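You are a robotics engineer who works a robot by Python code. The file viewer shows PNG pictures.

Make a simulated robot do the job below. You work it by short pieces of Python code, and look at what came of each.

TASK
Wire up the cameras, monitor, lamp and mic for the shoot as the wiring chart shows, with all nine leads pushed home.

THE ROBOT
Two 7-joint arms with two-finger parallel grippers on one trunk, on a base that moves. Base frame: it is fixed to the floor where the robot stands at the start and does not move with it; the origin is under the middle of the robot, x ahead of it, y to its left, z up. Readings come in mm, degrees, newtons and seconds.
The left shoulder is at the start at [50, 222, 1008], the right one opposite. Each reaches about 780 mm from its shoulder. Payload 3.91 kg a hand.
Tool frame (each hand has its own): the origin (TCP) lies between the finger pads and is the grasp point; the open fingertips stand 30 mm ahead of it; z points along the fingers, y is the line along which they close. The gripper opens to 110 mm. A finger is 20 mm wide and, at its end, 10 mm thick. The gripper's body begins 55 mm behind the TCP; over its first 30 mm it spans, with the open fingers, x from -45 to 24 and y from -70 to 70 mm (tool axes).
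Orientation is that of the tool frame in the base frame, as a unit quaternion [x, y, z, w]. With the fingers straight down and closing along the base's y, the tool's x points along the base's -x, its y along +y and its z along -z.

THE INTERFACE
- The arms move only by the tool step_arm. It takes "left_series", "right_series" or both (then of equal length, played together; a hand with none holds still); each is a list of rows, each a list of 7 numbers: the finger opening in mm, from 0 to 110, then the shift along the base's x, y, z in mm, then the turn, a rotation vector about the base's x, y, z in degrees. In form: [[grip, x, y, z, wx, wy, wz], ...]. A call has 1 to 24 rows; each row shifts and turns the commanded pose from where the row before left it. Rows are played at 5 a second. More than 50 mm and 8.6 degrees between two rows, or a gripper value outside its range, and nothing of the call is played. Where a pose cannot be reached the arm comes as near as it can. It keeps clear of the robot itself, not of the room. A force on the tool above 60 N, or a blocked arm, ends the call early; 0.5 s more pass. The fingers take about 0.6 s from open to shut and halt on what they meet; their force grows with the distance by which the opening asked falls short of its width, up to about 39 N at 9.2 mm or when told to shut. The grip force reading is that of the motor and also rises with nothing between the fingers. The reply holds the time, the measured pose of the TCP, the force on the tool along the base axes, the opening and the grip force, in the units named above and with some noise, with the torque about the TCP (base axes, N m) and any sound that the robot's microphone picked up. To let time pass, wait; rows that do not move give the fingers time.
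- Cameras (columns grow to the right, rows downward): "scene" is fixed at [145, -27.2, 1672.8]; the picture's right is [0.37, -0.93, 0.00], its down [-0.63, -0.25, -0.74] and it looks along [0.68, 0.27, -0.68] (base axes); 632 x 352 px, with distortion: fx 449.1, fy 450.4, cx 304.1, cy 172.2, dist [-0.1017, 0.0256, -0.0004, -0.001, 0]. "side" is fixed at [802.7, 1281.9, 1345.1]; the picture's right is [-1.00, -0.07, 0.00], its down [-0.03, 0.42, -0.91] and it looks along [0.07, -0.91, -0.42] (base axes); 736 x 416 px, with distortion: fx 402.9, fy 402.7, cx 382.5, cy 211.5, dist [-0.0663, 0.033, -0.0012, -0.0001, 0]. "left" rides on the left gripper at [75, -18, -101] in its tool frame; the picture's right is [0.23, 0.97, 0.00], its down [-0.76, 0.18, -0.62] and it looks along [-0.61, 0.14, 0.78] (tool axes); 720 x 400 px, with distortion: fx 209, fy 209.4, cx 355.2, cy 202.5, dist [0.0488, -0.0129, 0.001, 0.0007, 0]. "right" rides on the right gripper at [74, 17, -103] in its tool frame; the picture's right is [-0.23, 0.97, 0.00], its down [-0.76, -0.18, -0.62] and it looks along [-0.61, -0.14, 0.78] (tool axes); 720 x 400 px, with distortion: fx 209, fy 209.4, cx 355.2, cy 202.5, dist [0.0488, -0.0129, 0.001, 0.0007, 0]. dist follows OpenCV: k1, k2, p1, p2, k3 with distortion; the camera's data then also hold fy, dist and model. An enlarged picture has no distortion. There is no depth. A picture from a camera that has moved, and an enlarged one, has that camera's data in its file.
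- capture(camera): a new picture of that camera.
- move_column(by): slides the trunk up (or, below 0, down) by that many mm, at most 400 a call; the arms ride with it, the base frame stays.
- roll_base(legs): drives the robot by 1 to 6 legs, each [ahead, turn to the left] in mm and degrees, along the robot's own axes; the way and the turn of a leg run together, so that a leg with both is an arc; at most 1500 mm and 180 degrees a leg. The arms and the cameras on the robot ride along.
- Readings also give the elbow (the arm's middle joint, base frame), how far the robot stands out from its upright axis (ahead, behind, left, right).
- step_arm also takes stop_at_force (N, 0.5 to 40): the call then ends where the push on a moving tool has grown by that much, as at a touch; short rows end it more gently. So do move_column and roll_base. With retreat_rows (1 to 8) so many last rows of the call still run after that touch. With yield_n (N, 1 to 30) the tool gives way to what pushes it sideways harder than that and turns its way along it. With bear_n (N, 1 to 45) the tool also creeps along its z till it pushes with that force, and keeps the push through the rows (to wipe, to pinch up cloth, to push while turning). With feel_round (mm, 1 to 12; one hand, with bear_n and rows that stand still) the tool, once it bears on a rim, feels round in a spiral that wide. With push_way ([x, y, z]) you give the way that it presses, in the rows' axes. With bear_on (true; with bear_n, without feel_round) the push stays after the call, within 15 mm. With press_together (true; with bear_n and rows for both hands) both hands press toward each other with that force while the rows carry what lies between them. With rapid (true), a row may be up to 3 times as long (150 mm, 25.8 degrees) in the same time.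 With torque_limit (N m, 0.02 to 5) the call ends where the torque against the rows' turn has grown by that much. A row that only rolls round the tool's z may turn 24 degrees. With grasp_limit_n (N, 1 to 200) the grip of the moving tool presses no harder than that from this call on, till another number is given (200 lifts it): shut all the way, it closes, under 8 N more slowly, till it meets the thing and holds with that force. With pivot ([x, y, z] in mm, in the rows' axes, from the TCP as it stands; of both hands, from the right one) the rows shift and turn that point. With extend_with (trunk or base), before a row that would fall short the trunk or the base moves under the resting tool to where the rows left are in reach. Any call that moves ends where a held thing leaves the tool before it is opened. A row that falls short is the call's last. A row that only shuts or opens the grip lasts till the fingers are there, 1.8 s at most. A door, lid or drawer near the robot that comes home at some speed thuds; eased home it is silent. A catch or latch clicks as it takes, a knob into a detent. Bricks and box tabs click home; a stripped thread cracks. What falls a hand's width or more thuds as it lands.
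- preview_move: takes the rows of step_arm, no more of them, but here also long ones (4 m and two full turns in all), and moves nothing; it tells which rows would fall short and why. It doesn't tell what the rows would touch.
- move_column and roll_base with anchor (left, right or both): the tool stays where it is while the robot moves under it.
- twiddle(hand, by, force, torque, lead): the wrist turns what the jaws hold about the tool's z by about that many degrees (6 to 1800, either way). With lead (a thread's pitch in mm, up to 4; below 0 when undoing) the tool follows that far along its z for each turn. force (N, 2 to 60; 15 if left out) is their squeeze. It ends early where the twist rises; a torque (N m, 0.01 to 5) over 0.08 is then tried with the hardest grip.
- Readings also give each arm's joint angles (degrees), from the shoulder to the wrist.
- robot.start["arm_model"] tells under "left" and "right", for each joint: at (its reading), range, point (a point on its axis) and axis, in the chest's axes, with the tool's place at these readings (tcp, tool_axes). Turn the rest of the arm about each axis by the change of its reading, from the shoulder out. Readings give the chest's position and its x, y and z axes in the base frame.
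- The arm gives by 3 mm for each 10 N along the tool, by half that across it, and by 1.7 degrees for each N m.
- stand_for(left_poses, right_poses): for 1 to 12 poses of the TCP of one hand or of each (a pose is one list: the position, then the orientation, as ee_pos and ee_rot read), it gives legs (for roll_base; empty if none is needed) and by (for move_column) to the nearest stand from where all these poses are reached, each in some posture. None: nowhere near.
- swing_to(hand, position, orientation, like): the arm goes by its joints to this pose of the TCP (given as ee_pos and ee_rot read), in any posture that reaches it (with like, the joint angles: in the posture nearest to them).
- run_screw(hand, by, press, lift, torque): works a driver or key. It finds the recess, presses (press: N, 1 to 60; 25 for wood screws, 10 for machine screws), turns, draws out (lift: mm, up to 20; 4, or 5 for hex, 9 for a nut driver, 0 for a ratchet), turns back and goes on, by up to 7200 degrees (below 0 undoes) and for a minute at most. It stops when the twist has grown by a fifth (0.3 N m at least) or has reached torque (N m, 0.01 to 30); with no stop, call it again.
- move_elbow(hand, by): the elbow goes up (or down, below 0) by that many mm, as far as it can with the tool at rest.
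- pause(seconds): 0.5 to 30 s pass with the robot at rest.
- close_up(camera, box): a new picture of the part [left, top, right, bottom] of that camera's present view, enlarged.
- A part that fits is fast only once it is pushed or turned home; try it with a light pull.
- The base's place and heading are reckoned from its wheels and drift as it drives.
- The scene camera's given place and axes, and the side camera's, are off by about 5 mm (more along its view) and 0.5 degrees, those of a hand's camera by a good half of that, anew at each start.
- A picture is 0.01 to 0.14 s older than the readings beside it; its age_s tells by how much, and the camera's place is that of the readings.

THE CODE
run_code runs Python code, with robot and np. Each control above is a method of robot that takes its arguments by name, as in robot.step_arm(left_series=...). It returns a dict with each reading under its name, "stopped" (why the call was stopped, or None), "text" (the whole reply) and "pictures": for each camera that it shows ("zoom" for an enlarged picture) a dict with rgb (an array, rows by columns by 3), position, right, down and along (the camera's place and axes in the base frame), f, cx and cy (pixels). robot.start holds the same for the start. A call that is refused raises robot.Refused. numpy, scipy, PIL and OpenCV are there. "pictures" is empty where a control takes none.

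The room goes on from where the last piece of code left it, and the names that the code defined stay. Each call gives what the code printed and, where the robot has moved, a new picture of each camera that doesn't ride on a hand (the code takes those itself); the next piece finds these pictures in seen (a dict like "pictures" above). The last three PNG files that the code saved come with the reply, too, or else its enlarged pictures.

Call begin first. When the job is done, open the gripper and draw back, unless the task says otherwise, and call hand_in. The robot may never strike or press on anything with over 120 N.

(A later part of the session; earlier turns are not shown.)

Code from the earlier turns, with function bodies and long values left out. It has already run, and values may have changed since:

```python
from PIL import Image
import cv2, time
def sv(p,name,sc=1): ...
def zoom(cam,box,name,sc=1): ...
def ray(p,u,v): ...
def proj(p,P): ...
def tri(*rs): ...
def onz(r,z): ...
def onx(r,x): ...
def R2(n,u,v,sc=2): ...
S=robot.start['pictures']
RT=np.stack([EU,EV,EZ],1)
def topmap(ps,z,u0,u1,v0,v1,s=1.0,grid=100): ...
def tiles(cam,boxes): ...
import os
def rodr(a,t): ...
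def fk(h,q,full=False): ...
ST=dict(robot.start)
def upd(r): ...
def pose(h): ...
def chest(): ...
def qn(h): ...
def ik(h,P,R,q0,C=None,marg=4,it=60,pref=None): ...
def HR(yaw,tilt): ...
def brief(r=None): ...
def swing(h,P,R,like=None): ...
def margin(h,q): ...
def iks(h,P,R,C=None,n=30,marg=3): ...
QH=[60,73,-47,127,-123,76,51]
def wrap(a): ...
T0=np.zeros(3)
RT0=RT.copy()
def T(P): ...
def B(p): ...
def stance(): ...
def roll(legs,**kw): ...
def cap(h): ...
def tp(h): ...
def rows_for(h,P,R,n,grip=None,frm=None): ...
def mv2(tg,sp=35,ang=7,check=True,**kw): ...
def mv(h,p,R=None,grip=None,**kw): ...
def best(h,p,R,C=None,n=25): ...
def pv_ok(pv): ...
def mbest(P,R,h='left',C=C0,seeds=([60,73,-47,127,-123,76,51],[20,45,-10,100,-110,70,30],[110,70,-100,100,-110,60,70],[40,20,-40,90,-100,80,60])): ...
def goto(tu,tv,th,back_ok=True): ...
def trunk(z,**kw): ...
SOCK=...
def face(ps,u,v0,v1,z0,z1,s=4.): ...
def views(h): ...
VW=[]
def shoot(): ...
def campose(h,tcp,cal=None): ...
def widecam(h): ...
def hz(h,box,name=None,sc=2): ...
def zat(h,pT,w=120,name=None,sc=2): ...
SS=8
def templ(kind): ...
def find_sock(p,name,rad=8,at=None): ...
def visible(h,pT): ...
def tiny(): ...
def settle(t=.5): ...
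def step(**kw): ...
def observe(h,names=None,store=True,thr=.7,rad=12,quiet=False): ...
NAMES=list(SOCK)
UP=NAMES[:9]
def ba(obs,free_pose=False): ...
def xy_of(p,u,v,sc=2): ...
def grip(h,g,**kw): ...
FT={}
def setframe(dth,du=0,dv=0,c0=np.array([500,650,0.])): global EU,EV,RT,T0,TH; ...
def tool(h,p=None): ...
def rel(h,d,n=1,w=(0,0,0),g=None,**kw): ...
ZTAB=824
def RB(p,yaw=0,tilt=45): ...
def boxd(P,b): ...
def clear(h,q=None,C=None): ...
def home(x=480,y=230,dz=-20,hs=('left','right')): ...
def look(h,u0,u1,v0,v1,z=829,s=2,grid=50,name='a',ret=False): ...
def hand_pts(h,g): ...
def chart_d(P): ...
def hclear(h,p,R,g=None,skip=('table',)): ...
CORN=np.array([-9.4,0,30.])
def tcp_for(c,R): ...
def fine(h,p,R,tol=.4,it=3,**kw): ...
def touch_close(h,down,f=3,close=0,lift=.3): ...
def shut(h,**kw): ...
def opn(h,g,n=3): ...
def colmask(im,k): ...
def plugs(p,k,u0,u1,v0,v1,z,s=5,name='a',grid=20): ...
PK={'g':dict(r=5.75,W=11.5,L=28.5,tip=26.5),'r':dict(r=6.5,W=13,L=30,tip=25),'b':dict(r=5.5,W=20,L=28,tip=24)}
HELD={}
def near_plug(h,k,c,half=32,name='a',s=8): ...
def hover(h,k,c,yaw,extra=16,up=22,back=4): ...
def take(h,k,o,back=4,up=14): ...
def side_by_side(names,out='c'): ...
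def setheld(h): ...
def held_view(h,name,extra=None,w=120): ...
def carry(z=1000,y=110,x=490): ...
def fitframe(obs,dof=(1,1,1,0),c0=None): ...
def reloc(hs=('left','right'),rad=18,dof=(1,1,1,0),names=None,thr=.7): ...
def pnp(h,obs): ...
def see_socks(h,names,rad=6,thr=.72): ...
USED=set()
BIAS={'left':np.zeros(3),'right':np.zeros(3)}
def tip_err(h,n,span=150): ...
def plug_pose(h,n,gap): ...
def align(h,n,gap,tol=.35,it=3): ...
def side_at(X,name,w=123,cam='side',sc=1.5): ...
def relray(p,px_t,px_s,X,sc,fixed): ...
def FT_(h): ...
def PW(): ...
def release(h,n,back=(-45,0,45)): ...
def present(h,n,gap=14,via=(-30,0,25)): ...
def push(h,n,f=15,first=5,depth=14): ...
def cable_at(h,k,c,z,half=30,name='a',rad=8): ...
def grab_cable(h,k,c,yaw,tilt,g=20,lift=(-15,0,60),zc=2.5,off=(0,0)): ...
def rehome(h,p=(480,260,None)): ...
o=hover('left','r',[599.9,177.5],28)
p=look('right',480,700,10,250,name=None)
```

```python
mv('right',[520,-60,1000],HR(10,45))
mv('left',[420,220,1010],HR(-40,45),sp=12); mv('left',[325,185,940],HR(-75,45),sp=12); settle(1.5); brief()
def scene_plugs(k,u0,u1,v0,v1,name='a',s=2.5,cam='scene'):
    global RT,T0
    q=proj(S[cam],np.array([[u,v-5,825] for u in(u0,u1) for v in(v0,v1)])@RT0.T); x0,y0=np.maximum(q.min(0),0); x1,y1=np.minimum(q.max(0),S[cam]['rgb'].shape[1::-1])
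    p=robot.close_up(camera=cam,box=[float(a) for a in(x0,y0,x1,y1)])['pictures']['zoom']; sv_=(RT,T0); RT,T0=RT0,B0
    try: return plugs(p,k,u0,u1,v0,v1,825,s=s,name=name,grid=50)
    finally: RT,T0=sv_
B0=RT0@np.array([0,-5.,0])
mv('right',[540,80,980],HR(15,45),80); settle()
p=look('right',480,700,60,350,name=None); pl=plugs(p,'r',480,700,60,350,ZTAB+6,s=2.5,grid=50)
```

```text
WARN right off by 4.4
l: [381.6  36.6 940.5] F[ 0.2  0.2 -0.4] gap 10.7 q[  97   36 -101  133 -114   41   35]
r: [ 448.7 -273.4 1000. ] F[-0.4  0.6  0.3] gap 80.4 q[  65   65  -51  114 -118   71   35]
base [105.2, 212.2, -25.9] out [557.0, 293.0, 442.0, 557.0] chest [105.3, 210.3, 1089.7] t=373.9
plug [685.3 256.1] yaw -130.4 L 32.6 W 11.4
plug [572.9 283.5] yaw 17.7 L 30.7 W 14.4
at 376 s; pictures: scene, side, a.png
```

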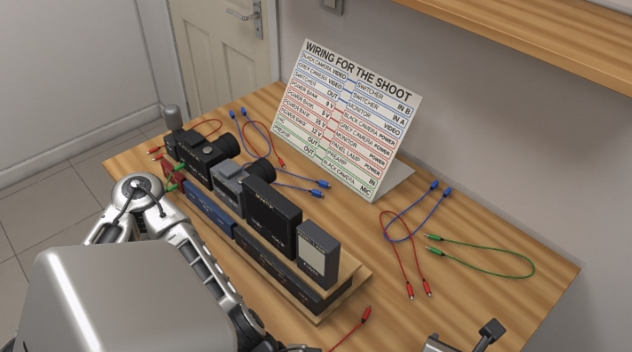

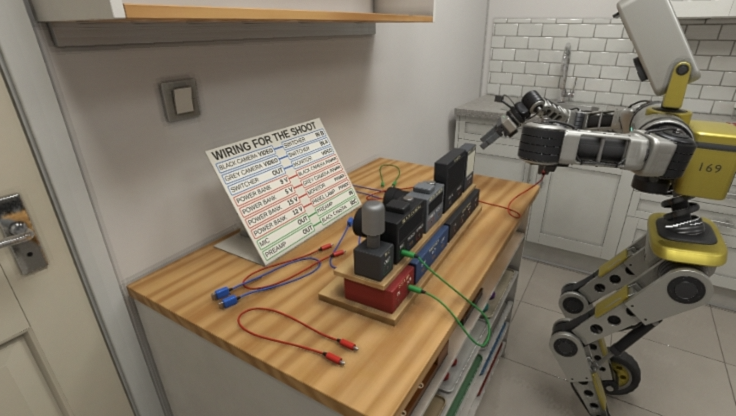

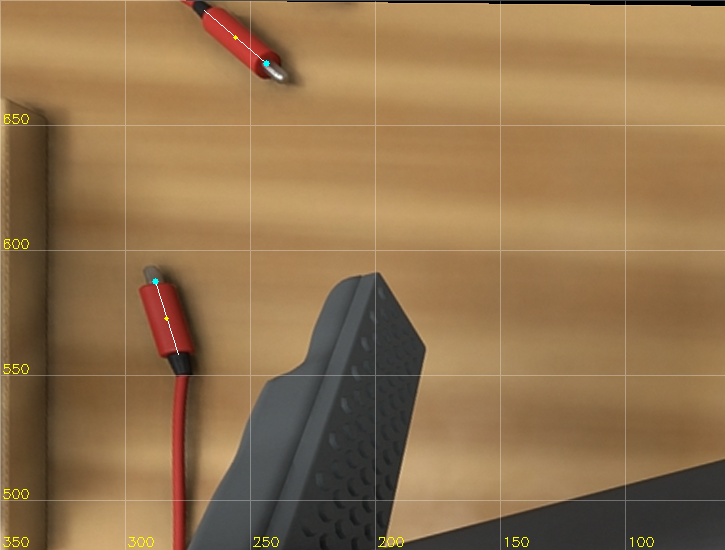

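```python
setframe(0,0,-6)
roll([[-50,0]]); settle(1)
mv('right',[520,230,960],HR(25,45),60); settle(); print(tp('left')[0],hclear('right',*tp('right')))
p=look('right',470,660,200,380,name=None); pl=plugs(p,'r',470,660,200,380,ZTAB+6,s=3,grid=20)
```

```text
[275.57403599 193.23336163 938.9       ] ('mon', 80)
plug [570.7 294.9] yaw 17.3 L 29.3 W 12.1
at 380 s; pictures: scene, side, a.png
```

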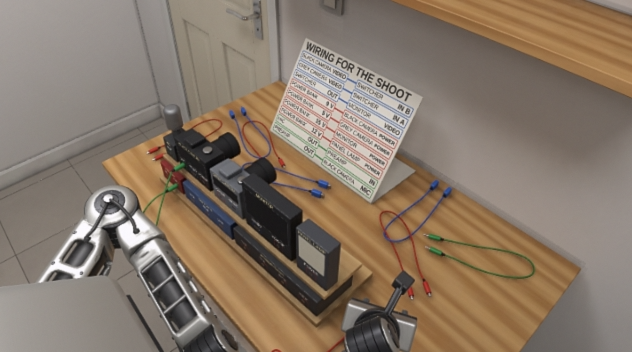

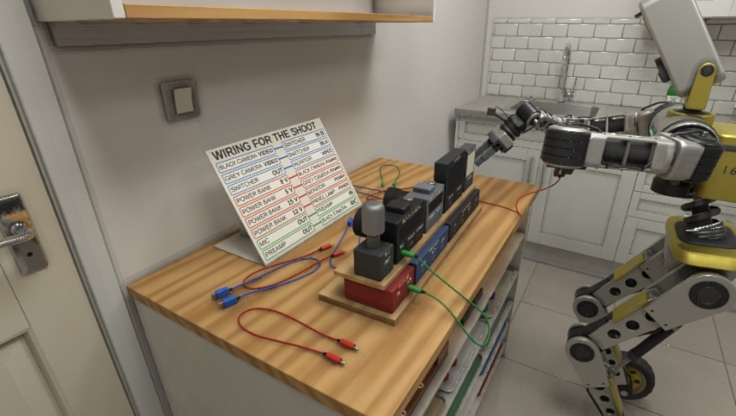

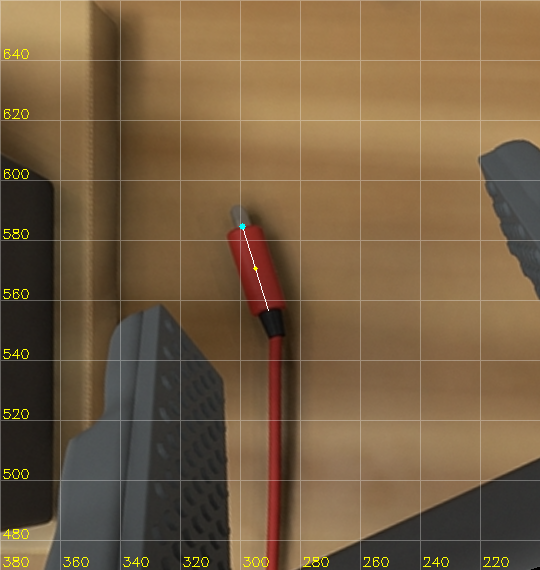

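```python
o=hover('right','r',[570.7,294.9],28,extra=18); 
o['yaw']=28; take('right','r',o); setheld('right'); side_by_side('ab')
rel('right',[-30,-25,70],6); held_view('right','a')
```

```text
clear ('shelf', 17)
{'upper': ('table', 113), 'fore': ('mon', 102)}
plug [570.4 295.7] yaw 17.1 L 29.0 W 11.9
touch corner [566.6 295.9 825.4] F [0.0, 0.3, 0.2]
table under corner 825.1
gap 10.9 gripF 38.9 F [-0.4, -1.6, 3.5]
plug [569.7 298.4] yaw 24.5 L 29.6 W 9.5
in hand: centre [-2.7 -1.2 28.2] dir [0.701 0.064 0.71 ] corner z now 825.1
at 393 s; pictures: scene, side, c.png, a.png
```

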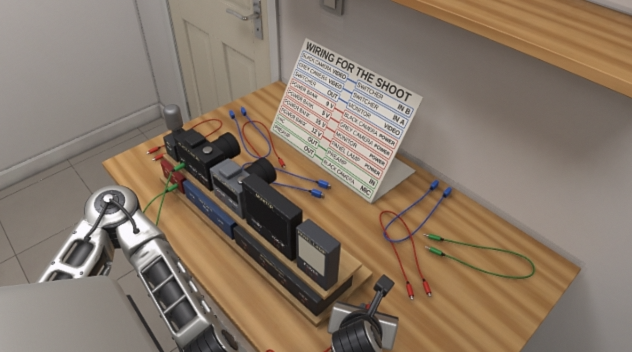

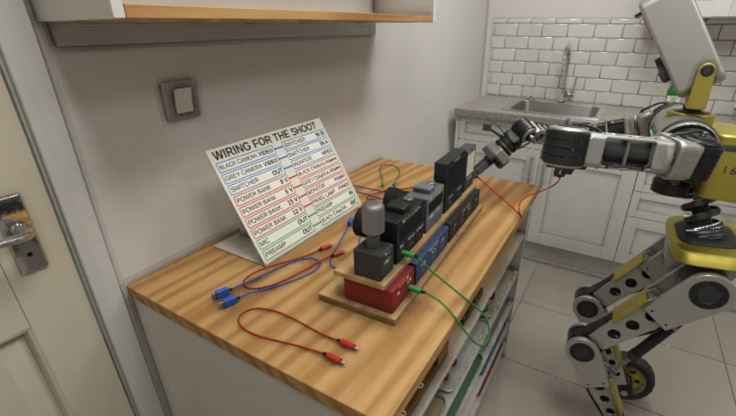

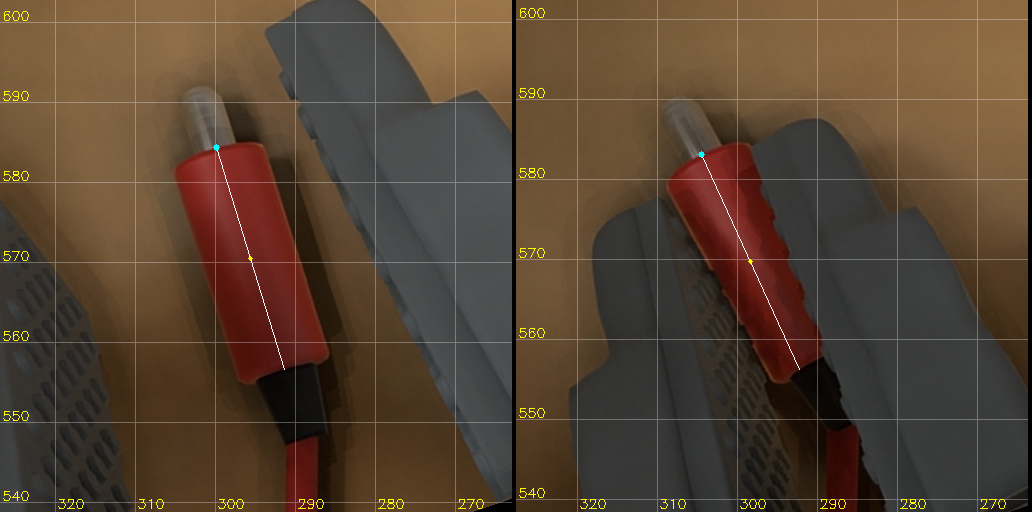

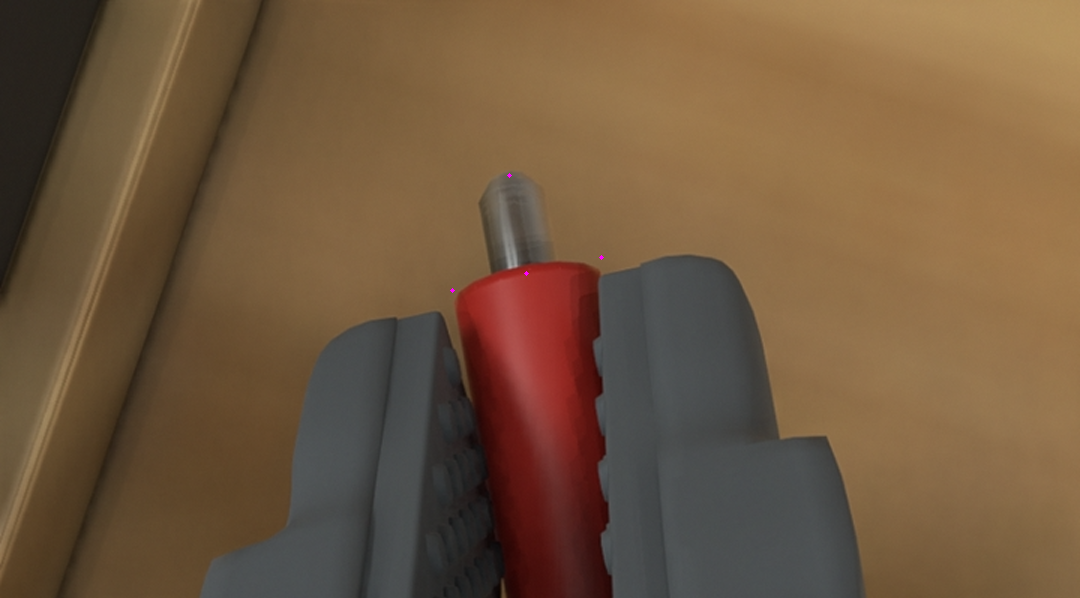

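```python
mv2({'right':([500,120,1000],HR(10,45)),'left':([350,330,990],HR(-25,45))},sp=15)
roll([[-75,0]]); carry(); goto(-125,450,0); trunk(1030); settle(); reloc(dof=(1,1,1,1)); print(stance()); brief(); tiny()
```

```text
stance [-1.134e+02  4.488e+02 -3.000e-01]
reloc [ -1.12   3.78 -16.76   0.14] [('l:mon_pow', -0.7, 0.3), ('l:lamp', 0.1, 0.3), ('l:5V', -0.0, 0.0), ('l:9V', -0.4, -0.1), ('l:12V', -0.1, -0.1), ('l:15V', 0.2, 0.0), ('r:lamp', 0.1, -0.8), ('r:15V', -0.0, -1.0)]
(np.float64(-117.2), np.float64(453.6), np.float64(0.9))
l: [586.6 341.9 941.1] F[-0.3  0.  -0.2] gap 10.6 q[ 104   39  -96  120 -124   81   86]
r: [491.1 144.8 939.2] F[-0.9 -0.6 -0.8] gap 10.9 q[  71   32  -60  120 -141  102   68]
base [98.7, 458.8, -26.0] out [516.0, 293.0, 453.0, 434.0] chest [99.7, 456.8, 1030.8] t=412.3
at 412 s; pictures: scene, side, t.png
```

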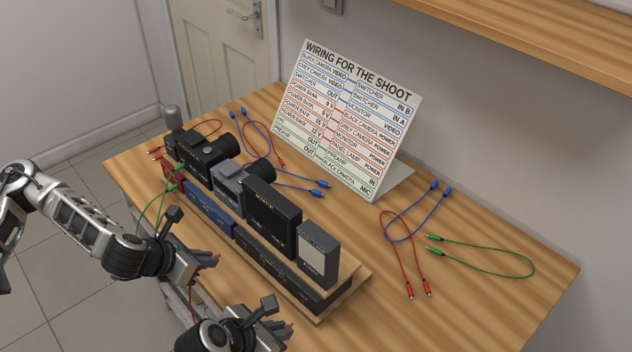

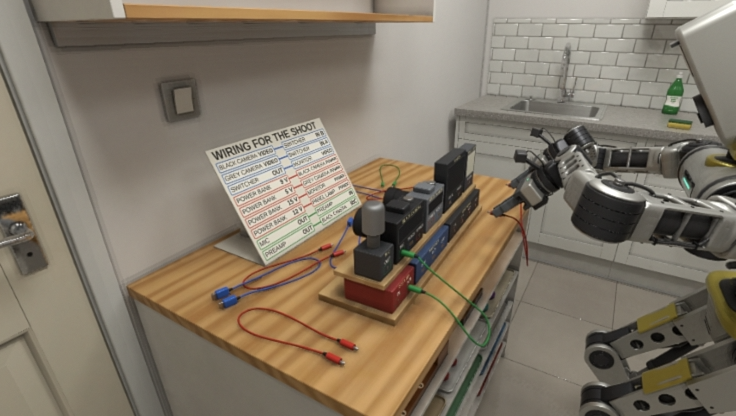

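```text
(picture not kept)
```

```python
def push(h,n,f=15,first=5):
    k=HELD[h]['k']; depth={'g':14,'r':10,'b':10}[k]
    r=upd(robot.step_arm(**{h+'_series':[[0.,*[float(a) for a in RT[:,0]],0,0,0]]*(depth+3)},stop_at_force=first))
    snap='snap' in r['text']
    if 'heard' in r['text']: print('  >',[l for l in r['text'].split('\n') if 'heard' in l])
    settle(); e,P,R=tip_err(h,n); print('F',FT_(h))
    if e[0]<2.5: print('NOT IN'); return False
    r=rel(h,[0,0,0],10,bear_n=f,push_way=PW(),bear_on=True); e,P,R=tip_err(h,n); print('F',FT_(h))
    return snap or 'snap' in r['text'] or 'click' in r['text']
mv('left',[360,620,930],HR(0,45),sp=15)
present('right','15V'); e=align('right','15V',3,tol=.5,it=2); ok=push('right','15V'); print(ok); held_view('right','a',w=140)
```

```text
tip-socket [-9.97 -1.52  4.09] yaw/pitch/roll [0.36 0.14 0.08] corr [ 1.49 -2.07 -0.98  0.01 -0.18  0.28] res 0.12 sd [0.22 0.21 0.43] ['9V', '12V', '15V', 'mon_pow']
tip-socket [-4.34 -0.34  0.14] yaw/pitch/roll [-0.   -0.12  0.3 ] corr [ 1.66 -1.99  0.13  0.16 -0.17  0.2 ] res 0.13 sd [0.22 0.2  0.44] ['9V', '12V', '15V', 'mon_pow']
tip-socket [ 3.44 -0.1  -0.31] yaw/pitch/roll [ 0.17 -0.25  0.1 ] corr [ 0.29 -2.25  0.2   0.24 -0.16  0.31] res 0.11 sd [0.2  0.13 0.24] ['9V', '12V', '15V', 'mon_pow', 'lamp']
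F [ 1.2  2.2 -2.4]
  > heard: snap
tip-socket [ 9.65  0.02 -0.38] yaw/pitch/roll [ 0.17 -1.17  0.2 ] corr [ 0.83 -1.83  0.49  0.26 -0.17  0.26] res 0.09 sd [0.33 0.16 0.34] ['9V', '12V', 'mon_pow', 'lamp']
F [-14.8  -2.1  -1.2]
True
at 425 s; pictures: scene, side, a.png
```

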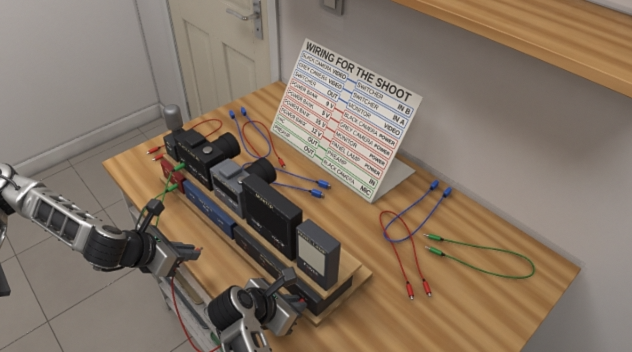

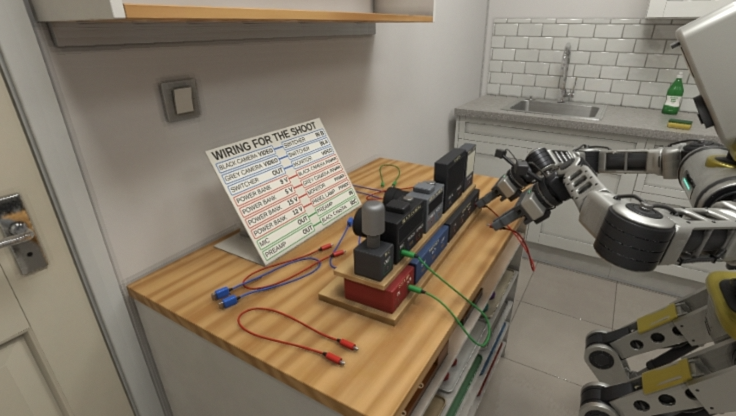

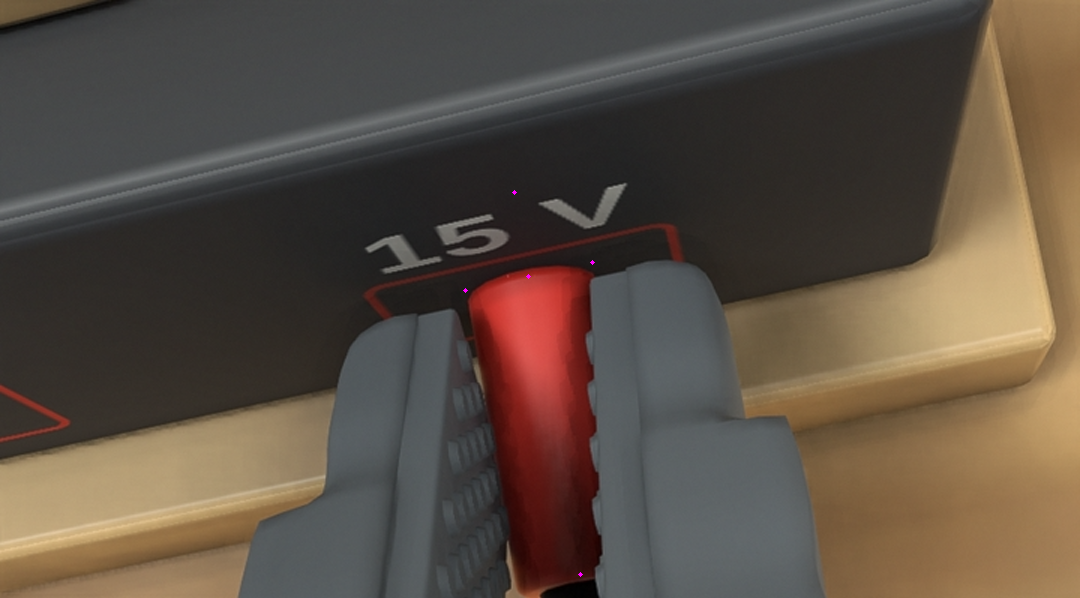

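```python
release('right','15V'); mv('right',[380,230,1000],HR(0,45))
present('left','mon_pow',gap=18); e=align('left','mon_pow',3,tol=.5,it=2); ok=push('left','mon_pow'); print(ok); held_view('left','a',w=160)
```

```text
F before opening [-2.6  1.7 -2.3]
tip-socket [-16.12  -1.22   2.32] yaw/pitch/roll [-0.43  0.5  -0.24] corr [-1.24  1.89 -1.18 -0.43 -0.27 -0.12] res 0.12 sd [0.19 0.25 0.2 ] ['5V', '9V', 'mon_vid', 'mon_pow', 'lamp']
tip-socket [-4.17  0.58  0.36] yaw/pitch/roll [0.01 0.08 0.09] corr [-0.    1.95  0.07 -0.49 -0.27 -0.25] res 0.06 sd [0.18 0.22 0.2 ] ['5V', 'mon_vid', 'mon_pow', 'lamp']
tip-socket [-2.49  0.14 -0.41] yaw/pitch/roll [0.07 0.15 0.16] corr [-0.43  1.74 -0.34 -0.35 -0.46 -0.24] res 0.1 sd [0.17 0.21 0.18] ['5V', '9V', 'mon_vid', 'mon_pow', 'lamp']
tip-socket [ 0.28 -0.3   0.16] yaw/pitch/roll [ 0.1  -0.54  0.44] corr [-1.76  0.81  0.69 -0.27 -0.01 -0.06] res 0.08 sd [0.17 0.28 0.3 ] ['mon_vid', 'mon_pow', 'lamp']
F [-1.7  0.2 -0.1]
NOT IN
False
at 443 s; pictures: scene, side, a.png
```

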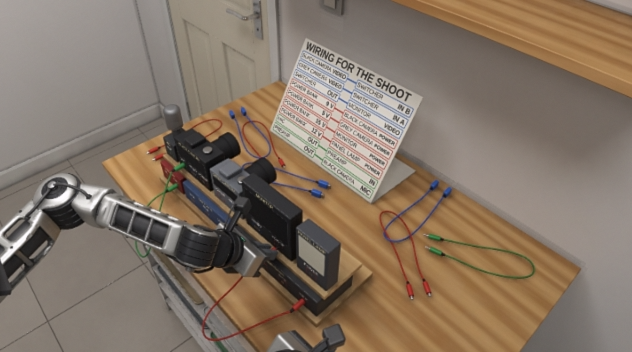

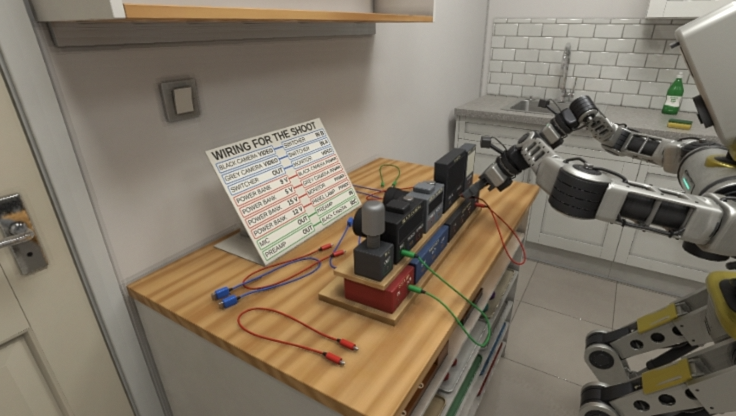

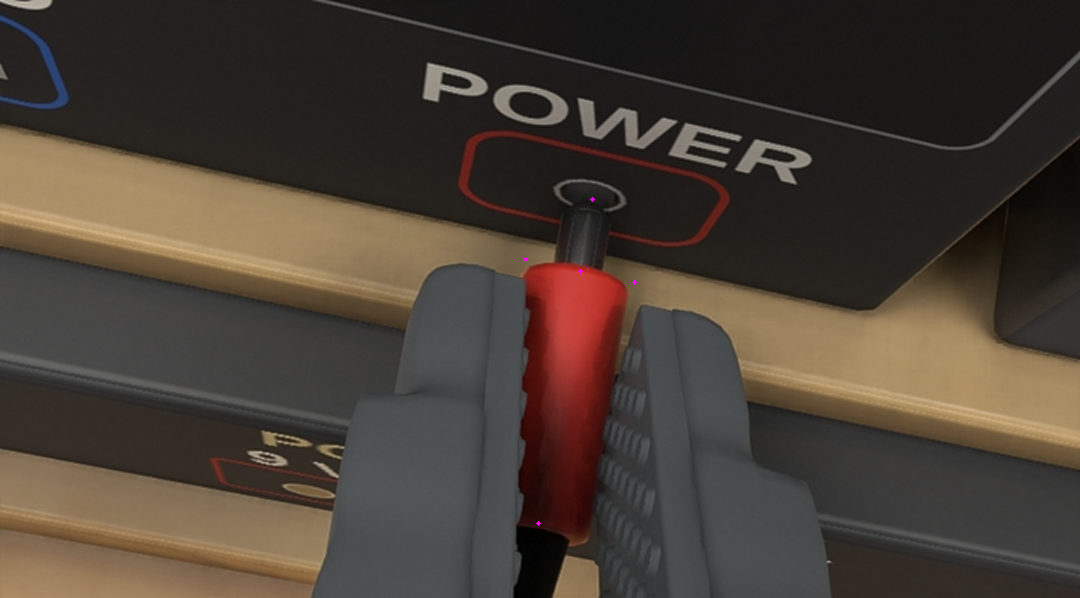

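```python
def setheld(h):
    H=HELD[h]; K=PK[H['k']]; c=H['c']*[1,0,1]; d=H['d']; up=np.array([d[2],0,-d[0]])
    rr=(c-FT[h])*[1,0,1]; t=(K['r']-(c-CORN)@up)/(rr@up); H['c']=c+rr*t; H['tip']=H['c']+d*K['tip']; print('in-hand height fix',round((rr*t)@up,2))
setheld('left'); rel('left',[-3,0,0],2); e=align('left','mon_pow',3,tol=.4,it=3)
side_at([505,492,924],'b'); im=Image.open('b.png').crop((450,250,650,380)).resize((800,520),Image.BICUBIC); im.save('b.png')
```

```text
in-hand height fix -0.86
tip-socket [-1.7   0.36 -0.99] yaw/pitch/roll [ 0.01 -0.22  0.11] corr [-0.54  2.83 -1.01 -0.43 -0.29 -0.25] res 0.11 sd [0.18 0.22 0.2 ] ['5V', 'mon_vid', 'mon_pow', 'lamp']
tip-socket [-3.24  0.26  0.25] yaw/pitch/roll [ 0.14 -0.44  0.41] corr [-2.32  1.98  0.3  -0.23 -0.   -0.15] res 0.09 sd [0.17 0.29 0.31] ['mon_vid', 'mon_pow', 'lamp']
at 445 s; pictures: scene, side, b.png
```

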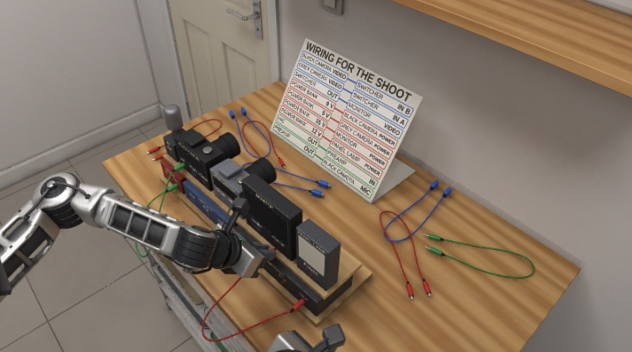

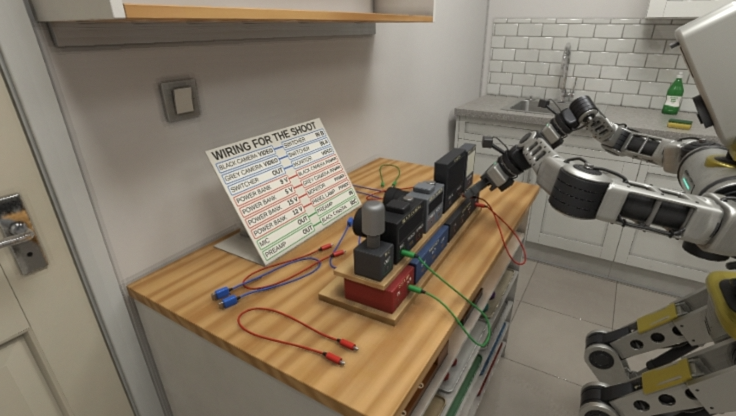

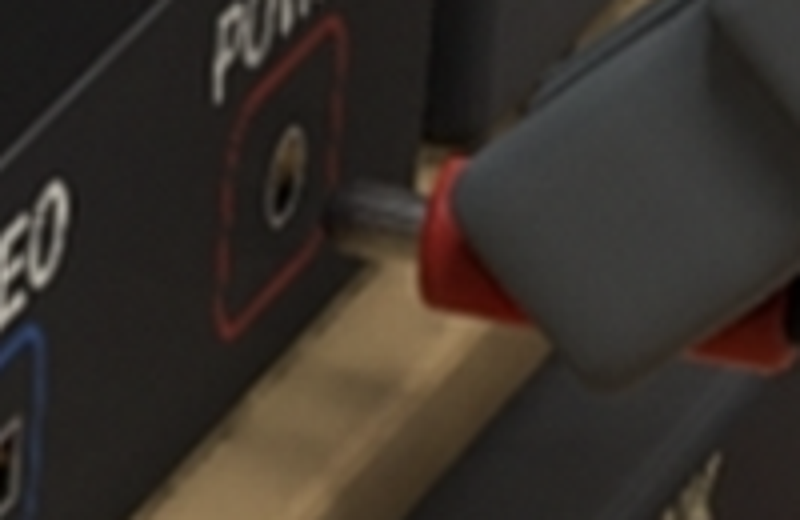

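```python
BIAS['left']=np.array([0,-.3,.6]); e=align('left','mon_pow',3,tol=.45,it=3); ok=push('left','mon_pow'); print(ok); held_view('left','a',w=160)
```

```text
tip-socket [-3.27  0.22 -1.85] yaw/pitch/roll [ 0.16 -0.44  0.43] corr [-2.43  1.87  0.4  -0.21 -0.01 -0.14] res 0.08 sd [0.17 0.28 0.31] ['mon_vid', 'mon_pow', 'lamp']
tip-socket [-2.29 -0.3  -0.33] yaw/pitch/roll [ 0.02 -0.13  0.19] corr [-0.02  1.01  0.36 -0.36 -0.28 -0.19] res 0.14 sd [0.17 0.21 0.19] ['5V', '9V', 'mon_vid', 'mon_pow', 'lamp']
tip-socket [ 3.05 -0.02  0.25] yaw/pitch/roll [ 0.33 -0.47  0.46] corr [-1.08  1.74  0.77 -0.26 -0.01 -0.2 ] res 0.09 sd [0.18 0.29 0.3 ] ['mon_vid', 'mon_pow', 'lamp']
F [-2.   1.2  0.8]
  > heard: snap
tip-socket [ 9.76 -0.08  0.27] yaw/pitch/roll [ 0.5  -1.18  0.85] corr [-1.44  0.71  0.59 -0.01 -0.01  0.01] res 0.01 sd [0.17 0.34 0.29] ['mon_vid', 'lamp']
F [-13.7   4.    0.9]
True
at 452 s; pictures: scene, side, a.png
```

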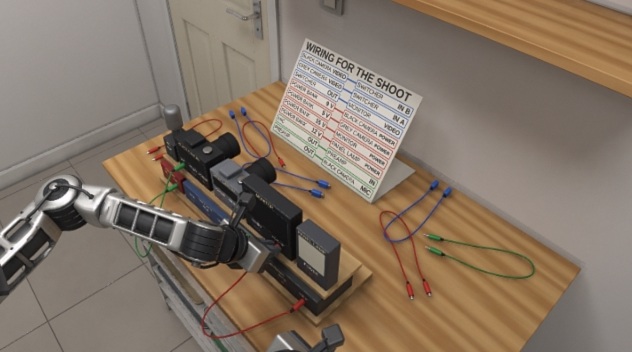

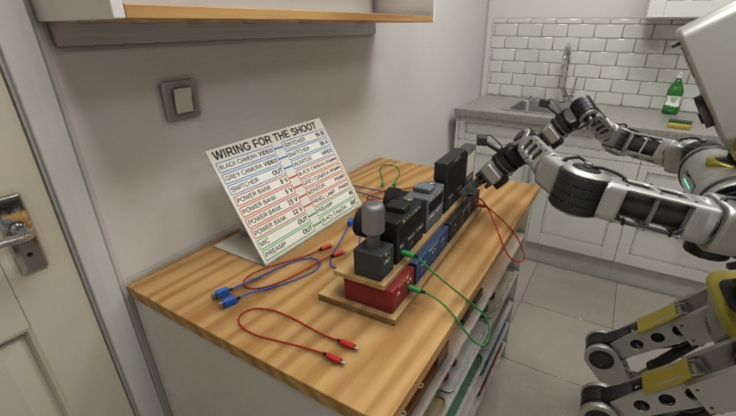

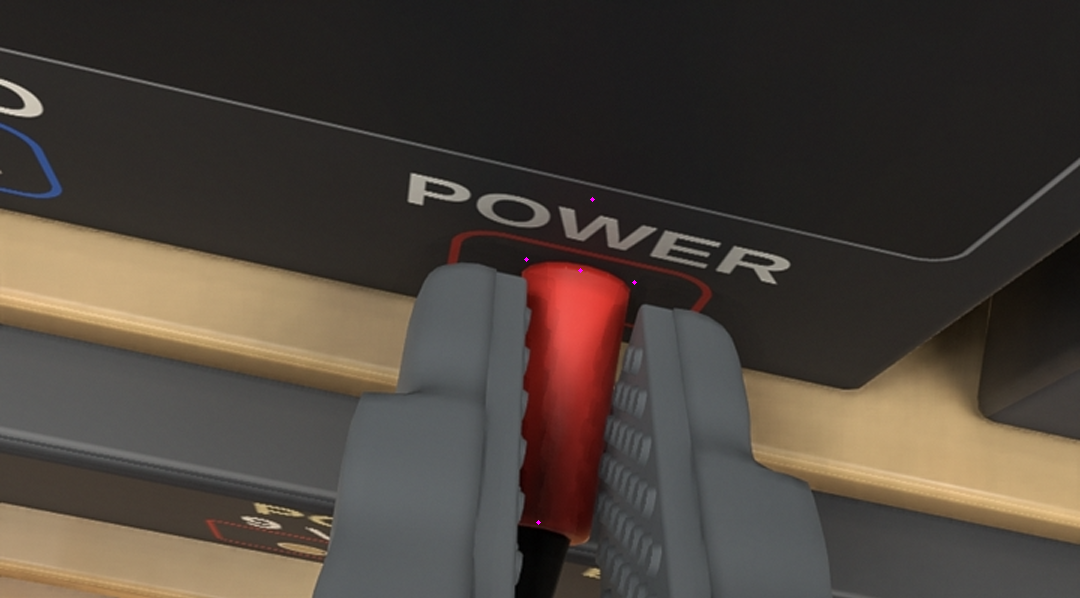

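```python
release('left','mon_pow'); BIAS={'left':np.array([0,-.3,.6]),'right':np.array([0,.2,.7])}
mv('left',[400,640,950],HR(0,55)); settle()
LAB={}; LZ=16.; LW=19.; LH=6.
def labfeat(im):
    g=im.min(2).astype(np.float32); return cv2.GaussianBlur(g,(0,0),1.2)
def learn_label(ps,n,at=None,rad=12):
    X,c,im=find_sock(ps,n,rad,at)
    if c<.8: return False
    im=face(ps,X[0],X[1]-LW,X[1]+LW,X[2]+LZ-LH,X[2]+LZ+LH,SS)
    if (im.max(2)==0).mean()>.001: return False
    LAB[n]=im; return True
keep=(RT,T0); RT,T0=RT0,np.zeros(3)
OLD=dict(zip(NAMES,[914,850,806,762,693,643,560,490,392,915,868,792,732,672,583,520,456,392]))
for (h,ps),ns in zip(VW,(['mic_out','bc_mic','bc_vid','bc_pow','pre_in','pre_out','inA'],['mon_vid','mon_pow','lamp','9V','12V','15V'])):
    for n in ns:
        for p in ps[::-1]:
            if learn_label([p],n,at=(512 if n in UP else 487,OLD[n]+8,927 if n in UP else 861)): break
RT,T0=keep
for n in('gc_pow','gc_vid','inB','sw_out','5V','mon_vid','9V'):
    if n in LAB and n not in('9V',): continue
    p=zat('left',np.array(SOCK[n][:3])+[0,0,8],150); print(n,learn_label([p],n,rad=8))
print([n for n in NAMES if n not in LAB])
ims=[LAB.get(n,np.zeros_like(LAB['bc_mic'])) for n in NAMES]
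Image.fromarray(np.vstack([np.hstack(ims[i:i+6]) for i in(0,6,12)])).resize((915,145)).save('a.png')
```

```text
F before opening [-4.4  2.3 -0.1]
gc_pow True
gc_vid True
inB True
sw_out True
5V True
9V True
[]
at 460 s; pictures: scene, side, a.png
```

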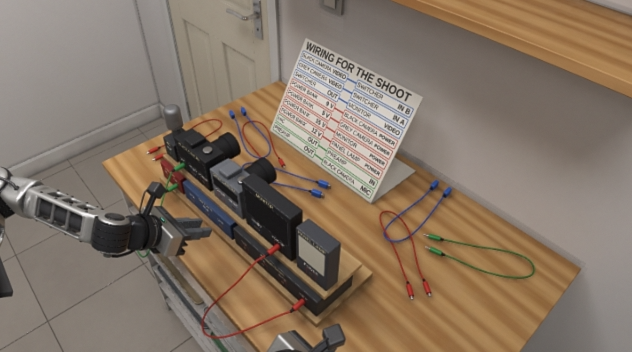

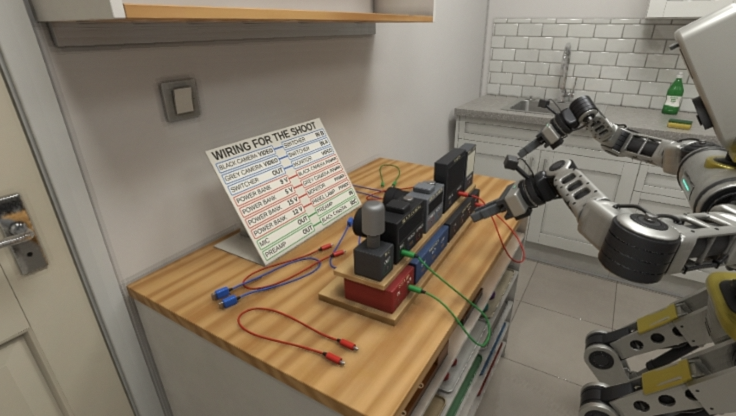

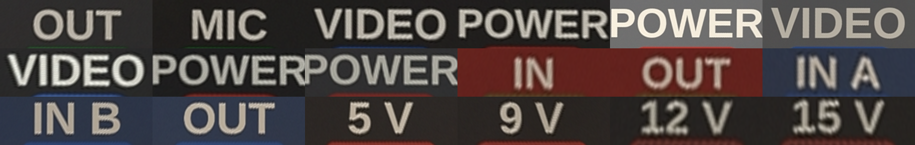

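```python
for n in NAMES: SOCK['L'+n]=[SOCK[n][0],SOCK[n][1],SOCK[n][2]+LZ,'L']
_fs=find_sock
def find_sock(p,name,rad=8,at=None):
    if SOCK[name][3]!='L': return _fs(p,name,rad,at)
    u,v,z,_=SOCK[name]; t=labfeat(LAB[name[1:]])[6:-6]; hy=(t.shape[0]-1)/2/SS+rad; hx=LW+rad
    im=face(p,u,v-hx,v+hx,z-hy,z+hy,SS); c=cv2.matchTemplate(labfeat(im),t,cv2.TM_CCOEFF_NORMED); j,i=np.unravel_index(c.argmax(),c.shape)
    cc=float(c.max()) if 0<i<c.shape[1]-1 and 0<j<c.shape[0]-1 else 0
    return np.array([u,v+rad-i/SS,z+rad-j/SS]),cc-.1,im
def feats(v,span):
    ns=sorted([m for m in NAMES if abs(SOCK[m][1]-v)<span],key=lambda m:(m in UP,-SOCK[m][1]))
    return [x for m in ns for x in(([] if m in USED else [m])+['L'+m])]
def see_socks(h,names,rad=6,thr=.72):
    out=[]; ps=[]; w=widecam(h)
    for n in names:
        X=np.array(SOCK[n][:3]); c=proj(w,B(X)); d=(B(X)-w['position'])@RT
        if not(40<c[0]<680 and 8<c[1]<215) or d[0]/np.linalg.norm(d)<.22: continue
        p=None; a,b=(19,6) if n[0]=='L' else (12,7)
        for pp in ps:
            q=proj(pp,B(X+[[0,a,b],[0,-a,b],[0,a,-b],[0,-a,-b]]))
            if (q>0).all() and (q[:,0]<720).all() and (q[:,1]<400).all(): p=pp
        if p is None: p=zat(h,X+[0,-20,0 if n[0]=='L' else 8],220); ps.append(p)
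        Xf,cc,im=find_sock(p,n,rad)
        if cc>thr:
            px=proj(p,B(Xf)); out.append(dict(h=h,n=n,xy=np.array([(px[0]-p['cx'])/p['f'],(px[1]-p['cy'])/p['f']]),tcp=p['tcp'],X=Xf,c=cc))
    return out
def tip_err(h,n,span=135,verbose=False):
    obs=see_socks(h,feats(SOCK[n][1],span)); H=HELD[h]
    if not obs: print('no sockets seen'); P,R=tool(h); x=np.zeros(6); mx=0; sd=np.zeros(6)
    else: P,R,x,mx,sd=pnp(h,obs)
    e=P+R@H['tip']-SOCK[n][:3]-BIAS[h]; d=R@H['d']
    print('tip-socket',e.round(2),'ypr',np.degrees([d[1],d[2],-R[2,1]]).round(1),'corr',x[:3].round(1),'res',round(mx,2),'sdz',sd[2].round(2),'n',len(obs),[o['n'] for o in obs] if verbose else '')
    return e,P,R
def reloc(hs=('left','right'),rad=20,dof=(1,1,1,1)):
    obs=[]
    for h in hs: obs+=see_socks(h,feats(tp(h)[0][1],170),rad=rad,thr=.72)
    x,r,c0=fitframe(obs,dof); print('reloc',x.round(2),'n',len(obs),'good',int((np.abs(r).max(1)<1.5).sum()))
    if (np.abs(r).max(1)<1.5).sum()>=4: setframe(x[0],x[1],x[2],c0)
    else: print('RELOC FAILED',[(o['h'][0]+o['n'],*rr.round(1).tolist()) for o,rr in zip(obs,r)])
obs=see_socks('left',feats(640,170)); P,R,x,mx,sd=pnp('left',obs); print([(o['n'],round(o['c'],2),*(o['X'][1:]-SOCK[o['n']][1:3]).round(1).tolist()) for o in obs],x.round(2),mx)
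home(dz=20); trunk(1110); goto(22,300,15); 
mv('right',[640,300,1060],HR(10,55),80); settle(); print(clear('right'),clear('left'))
look('right',640,1040,80,520,z=827,s=2.0,grid=50)
```

```text
[('inA', 0.97, 2.2, 0.1), ('LinA', 0.85, 1.8, 0.8), ('inB', 0.98, 1.5, 0.1), ('LinB', 0.89, 1.5, 0.1), ('sw_out', 0.97, 0.8, 0.1), ('Lsw_out', 0.89, 0.6, 0.1), ('5V', 0.98, -0.1, 0.1), ('L5V', 0.89, -0.1, 0.2), ('9V', 0.97, -0.4, 0.2), ('L9V', 0.89, -0.4, 0.2), ('bc_pow', 0.97, 1.6, 1.1), ('Lbc_pow', 0.84, 1.1, 1.5), ('gc_pow', 0.88, 0.9, 1.0), ('Lgc_pow', 0.9, 0.8, 1.0), ('gc_vid', 0.86, 0.1, 0.9), ('Lgc_vid', 0.9, 0.1, 0.9), ('mon_vid', 0.93, -0.4, 0.8), ('Lmon_vid', 0.86, 0.0, 0.5), ('Lmon_pow', 0.82, 0.5, 0.4)] [ 1.21  0.13 -1.89 -0.27  0.06 -0.15] 1.2153536767239264
stance [ 24.5 296.8  16.9]
{'upper': ('table', 186), 'fore': ('mon', 96)} {'upper': ('table', 384), 'fore': ('mon', 256)}
at 472 s; pictures: scene, side, a.png
```

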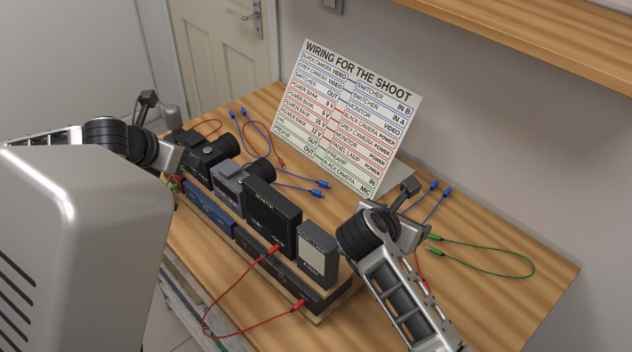

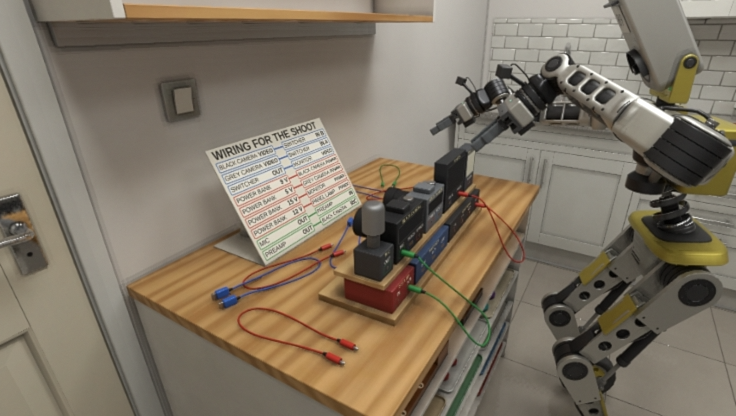

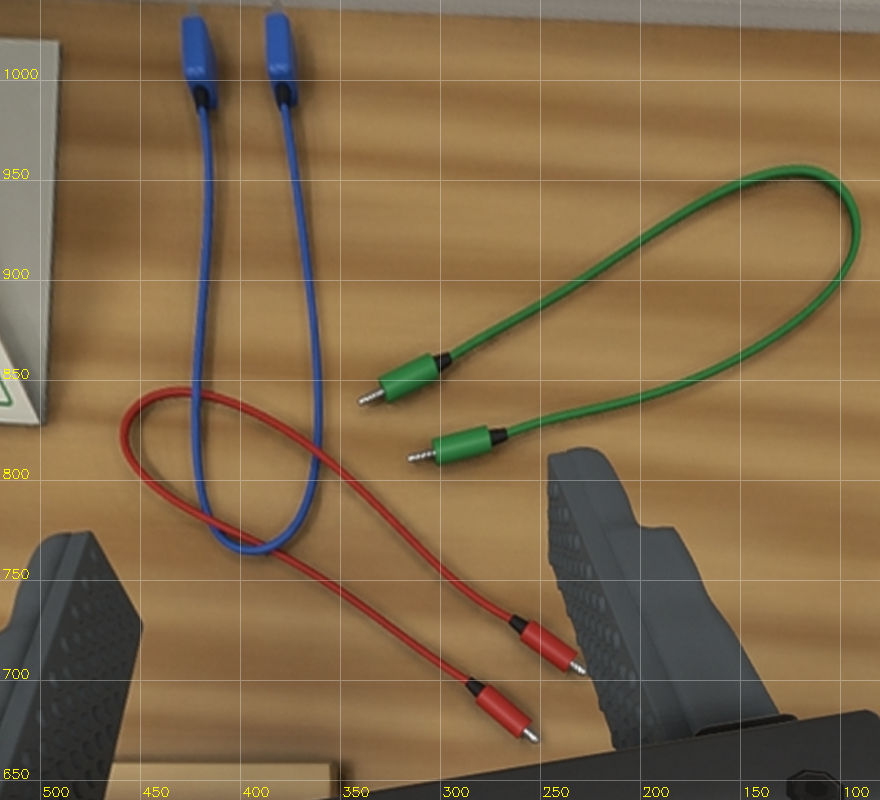

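```python
trunk(1070)
grab_cable('right','r',[789,338],42,50,g=15,lift=(-15,-25,60),zc=4)
mv('right',[720,250,1000],sp=10); settle(1); os.remove('a.png')
zoom('scene',[330,140,580,340],'a',1.3)
```

```text
clear ('board', 48)
{'upper': ('table', 133), 'fore': ('mon', 119)}
{'upper': ('table', 109), 'fore': ('shelf', 108)}
cable [790.1 337. ] dir 46.9
touch corner [789.7 338.3 824.3] F [-0.6, -0.1, 0.3]
gap 2.3 gripF 39.3 F [-0.1, 0.0, 2.5]
gap after lift 2.3 [ 0.8  0.  -0.2]
at 490 s; pictures: scene, side, a.png
```

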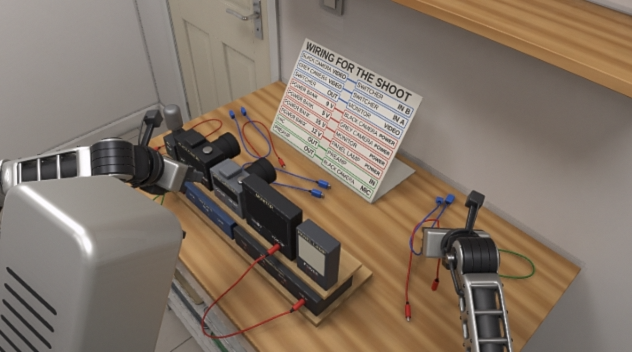

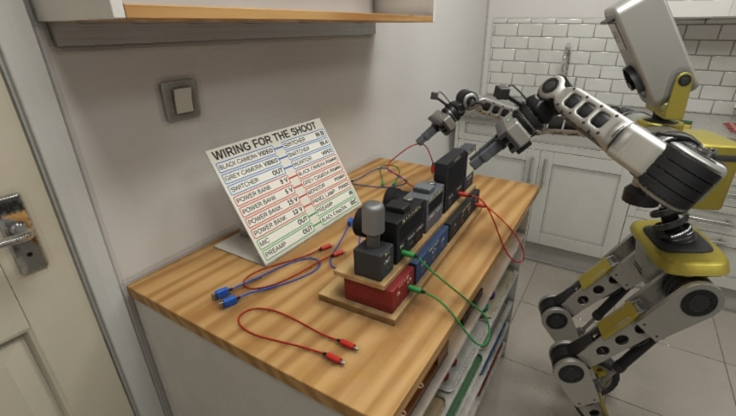

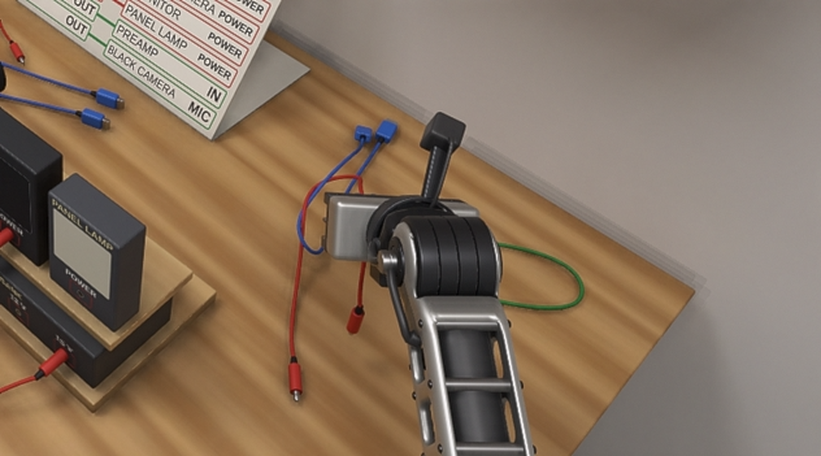

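```python
trunk(1180); settle(1); zoom('side',[340,90,480,210],'a',1)
mv('right',[700,250,1260],HR(42,60),sp=10); settle(1.5); zoom('side',[340,70,480,210],'b',1); side_by_side('ab'); print(FT_('right'))
```

```text
[-0.2 -0.2 -0.5]
at 499 s; pictures: scene, side, c.png
```

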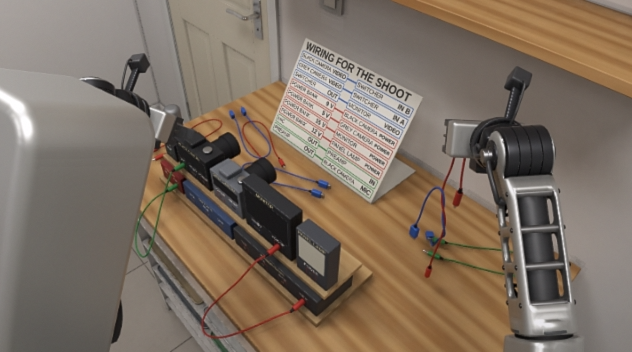

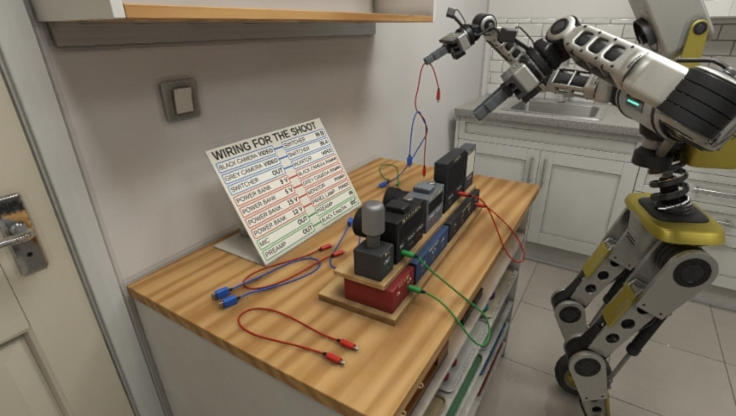

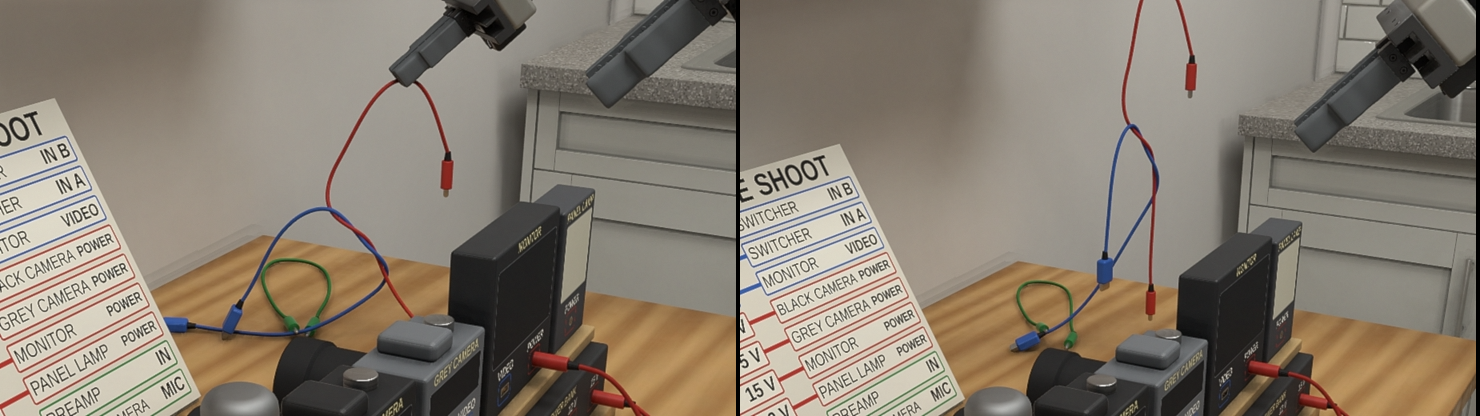

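```python
mv('right',[650,190,1210],HR(50,55),sp=10)
mv('right',[420,100,930],HR(80,45),sp=12); mv('right',[370,90,885],sp=12); settle(1)
zoom('scene',[330,180,560,352],'a',1.5); brief()
```

```text
l: [ 666.   397.9 1194.1] F[-0.5  0.4  1.1] gap 24.5 q[ 115   60  -88  120 -106   82   61]
r: [369.6 -83.2 885.5] F[1. 0. 0.] gap 2.1 q[ 39 103 -85 127 -41  21 -92]
base [154.1, 254.9, -10.0] out [506.0, 293.0, 531.0, 576.0] chest [153.1, 253.7, 1177.5] t=513.3
at 513 s; pictures: scene, side, a.png
```

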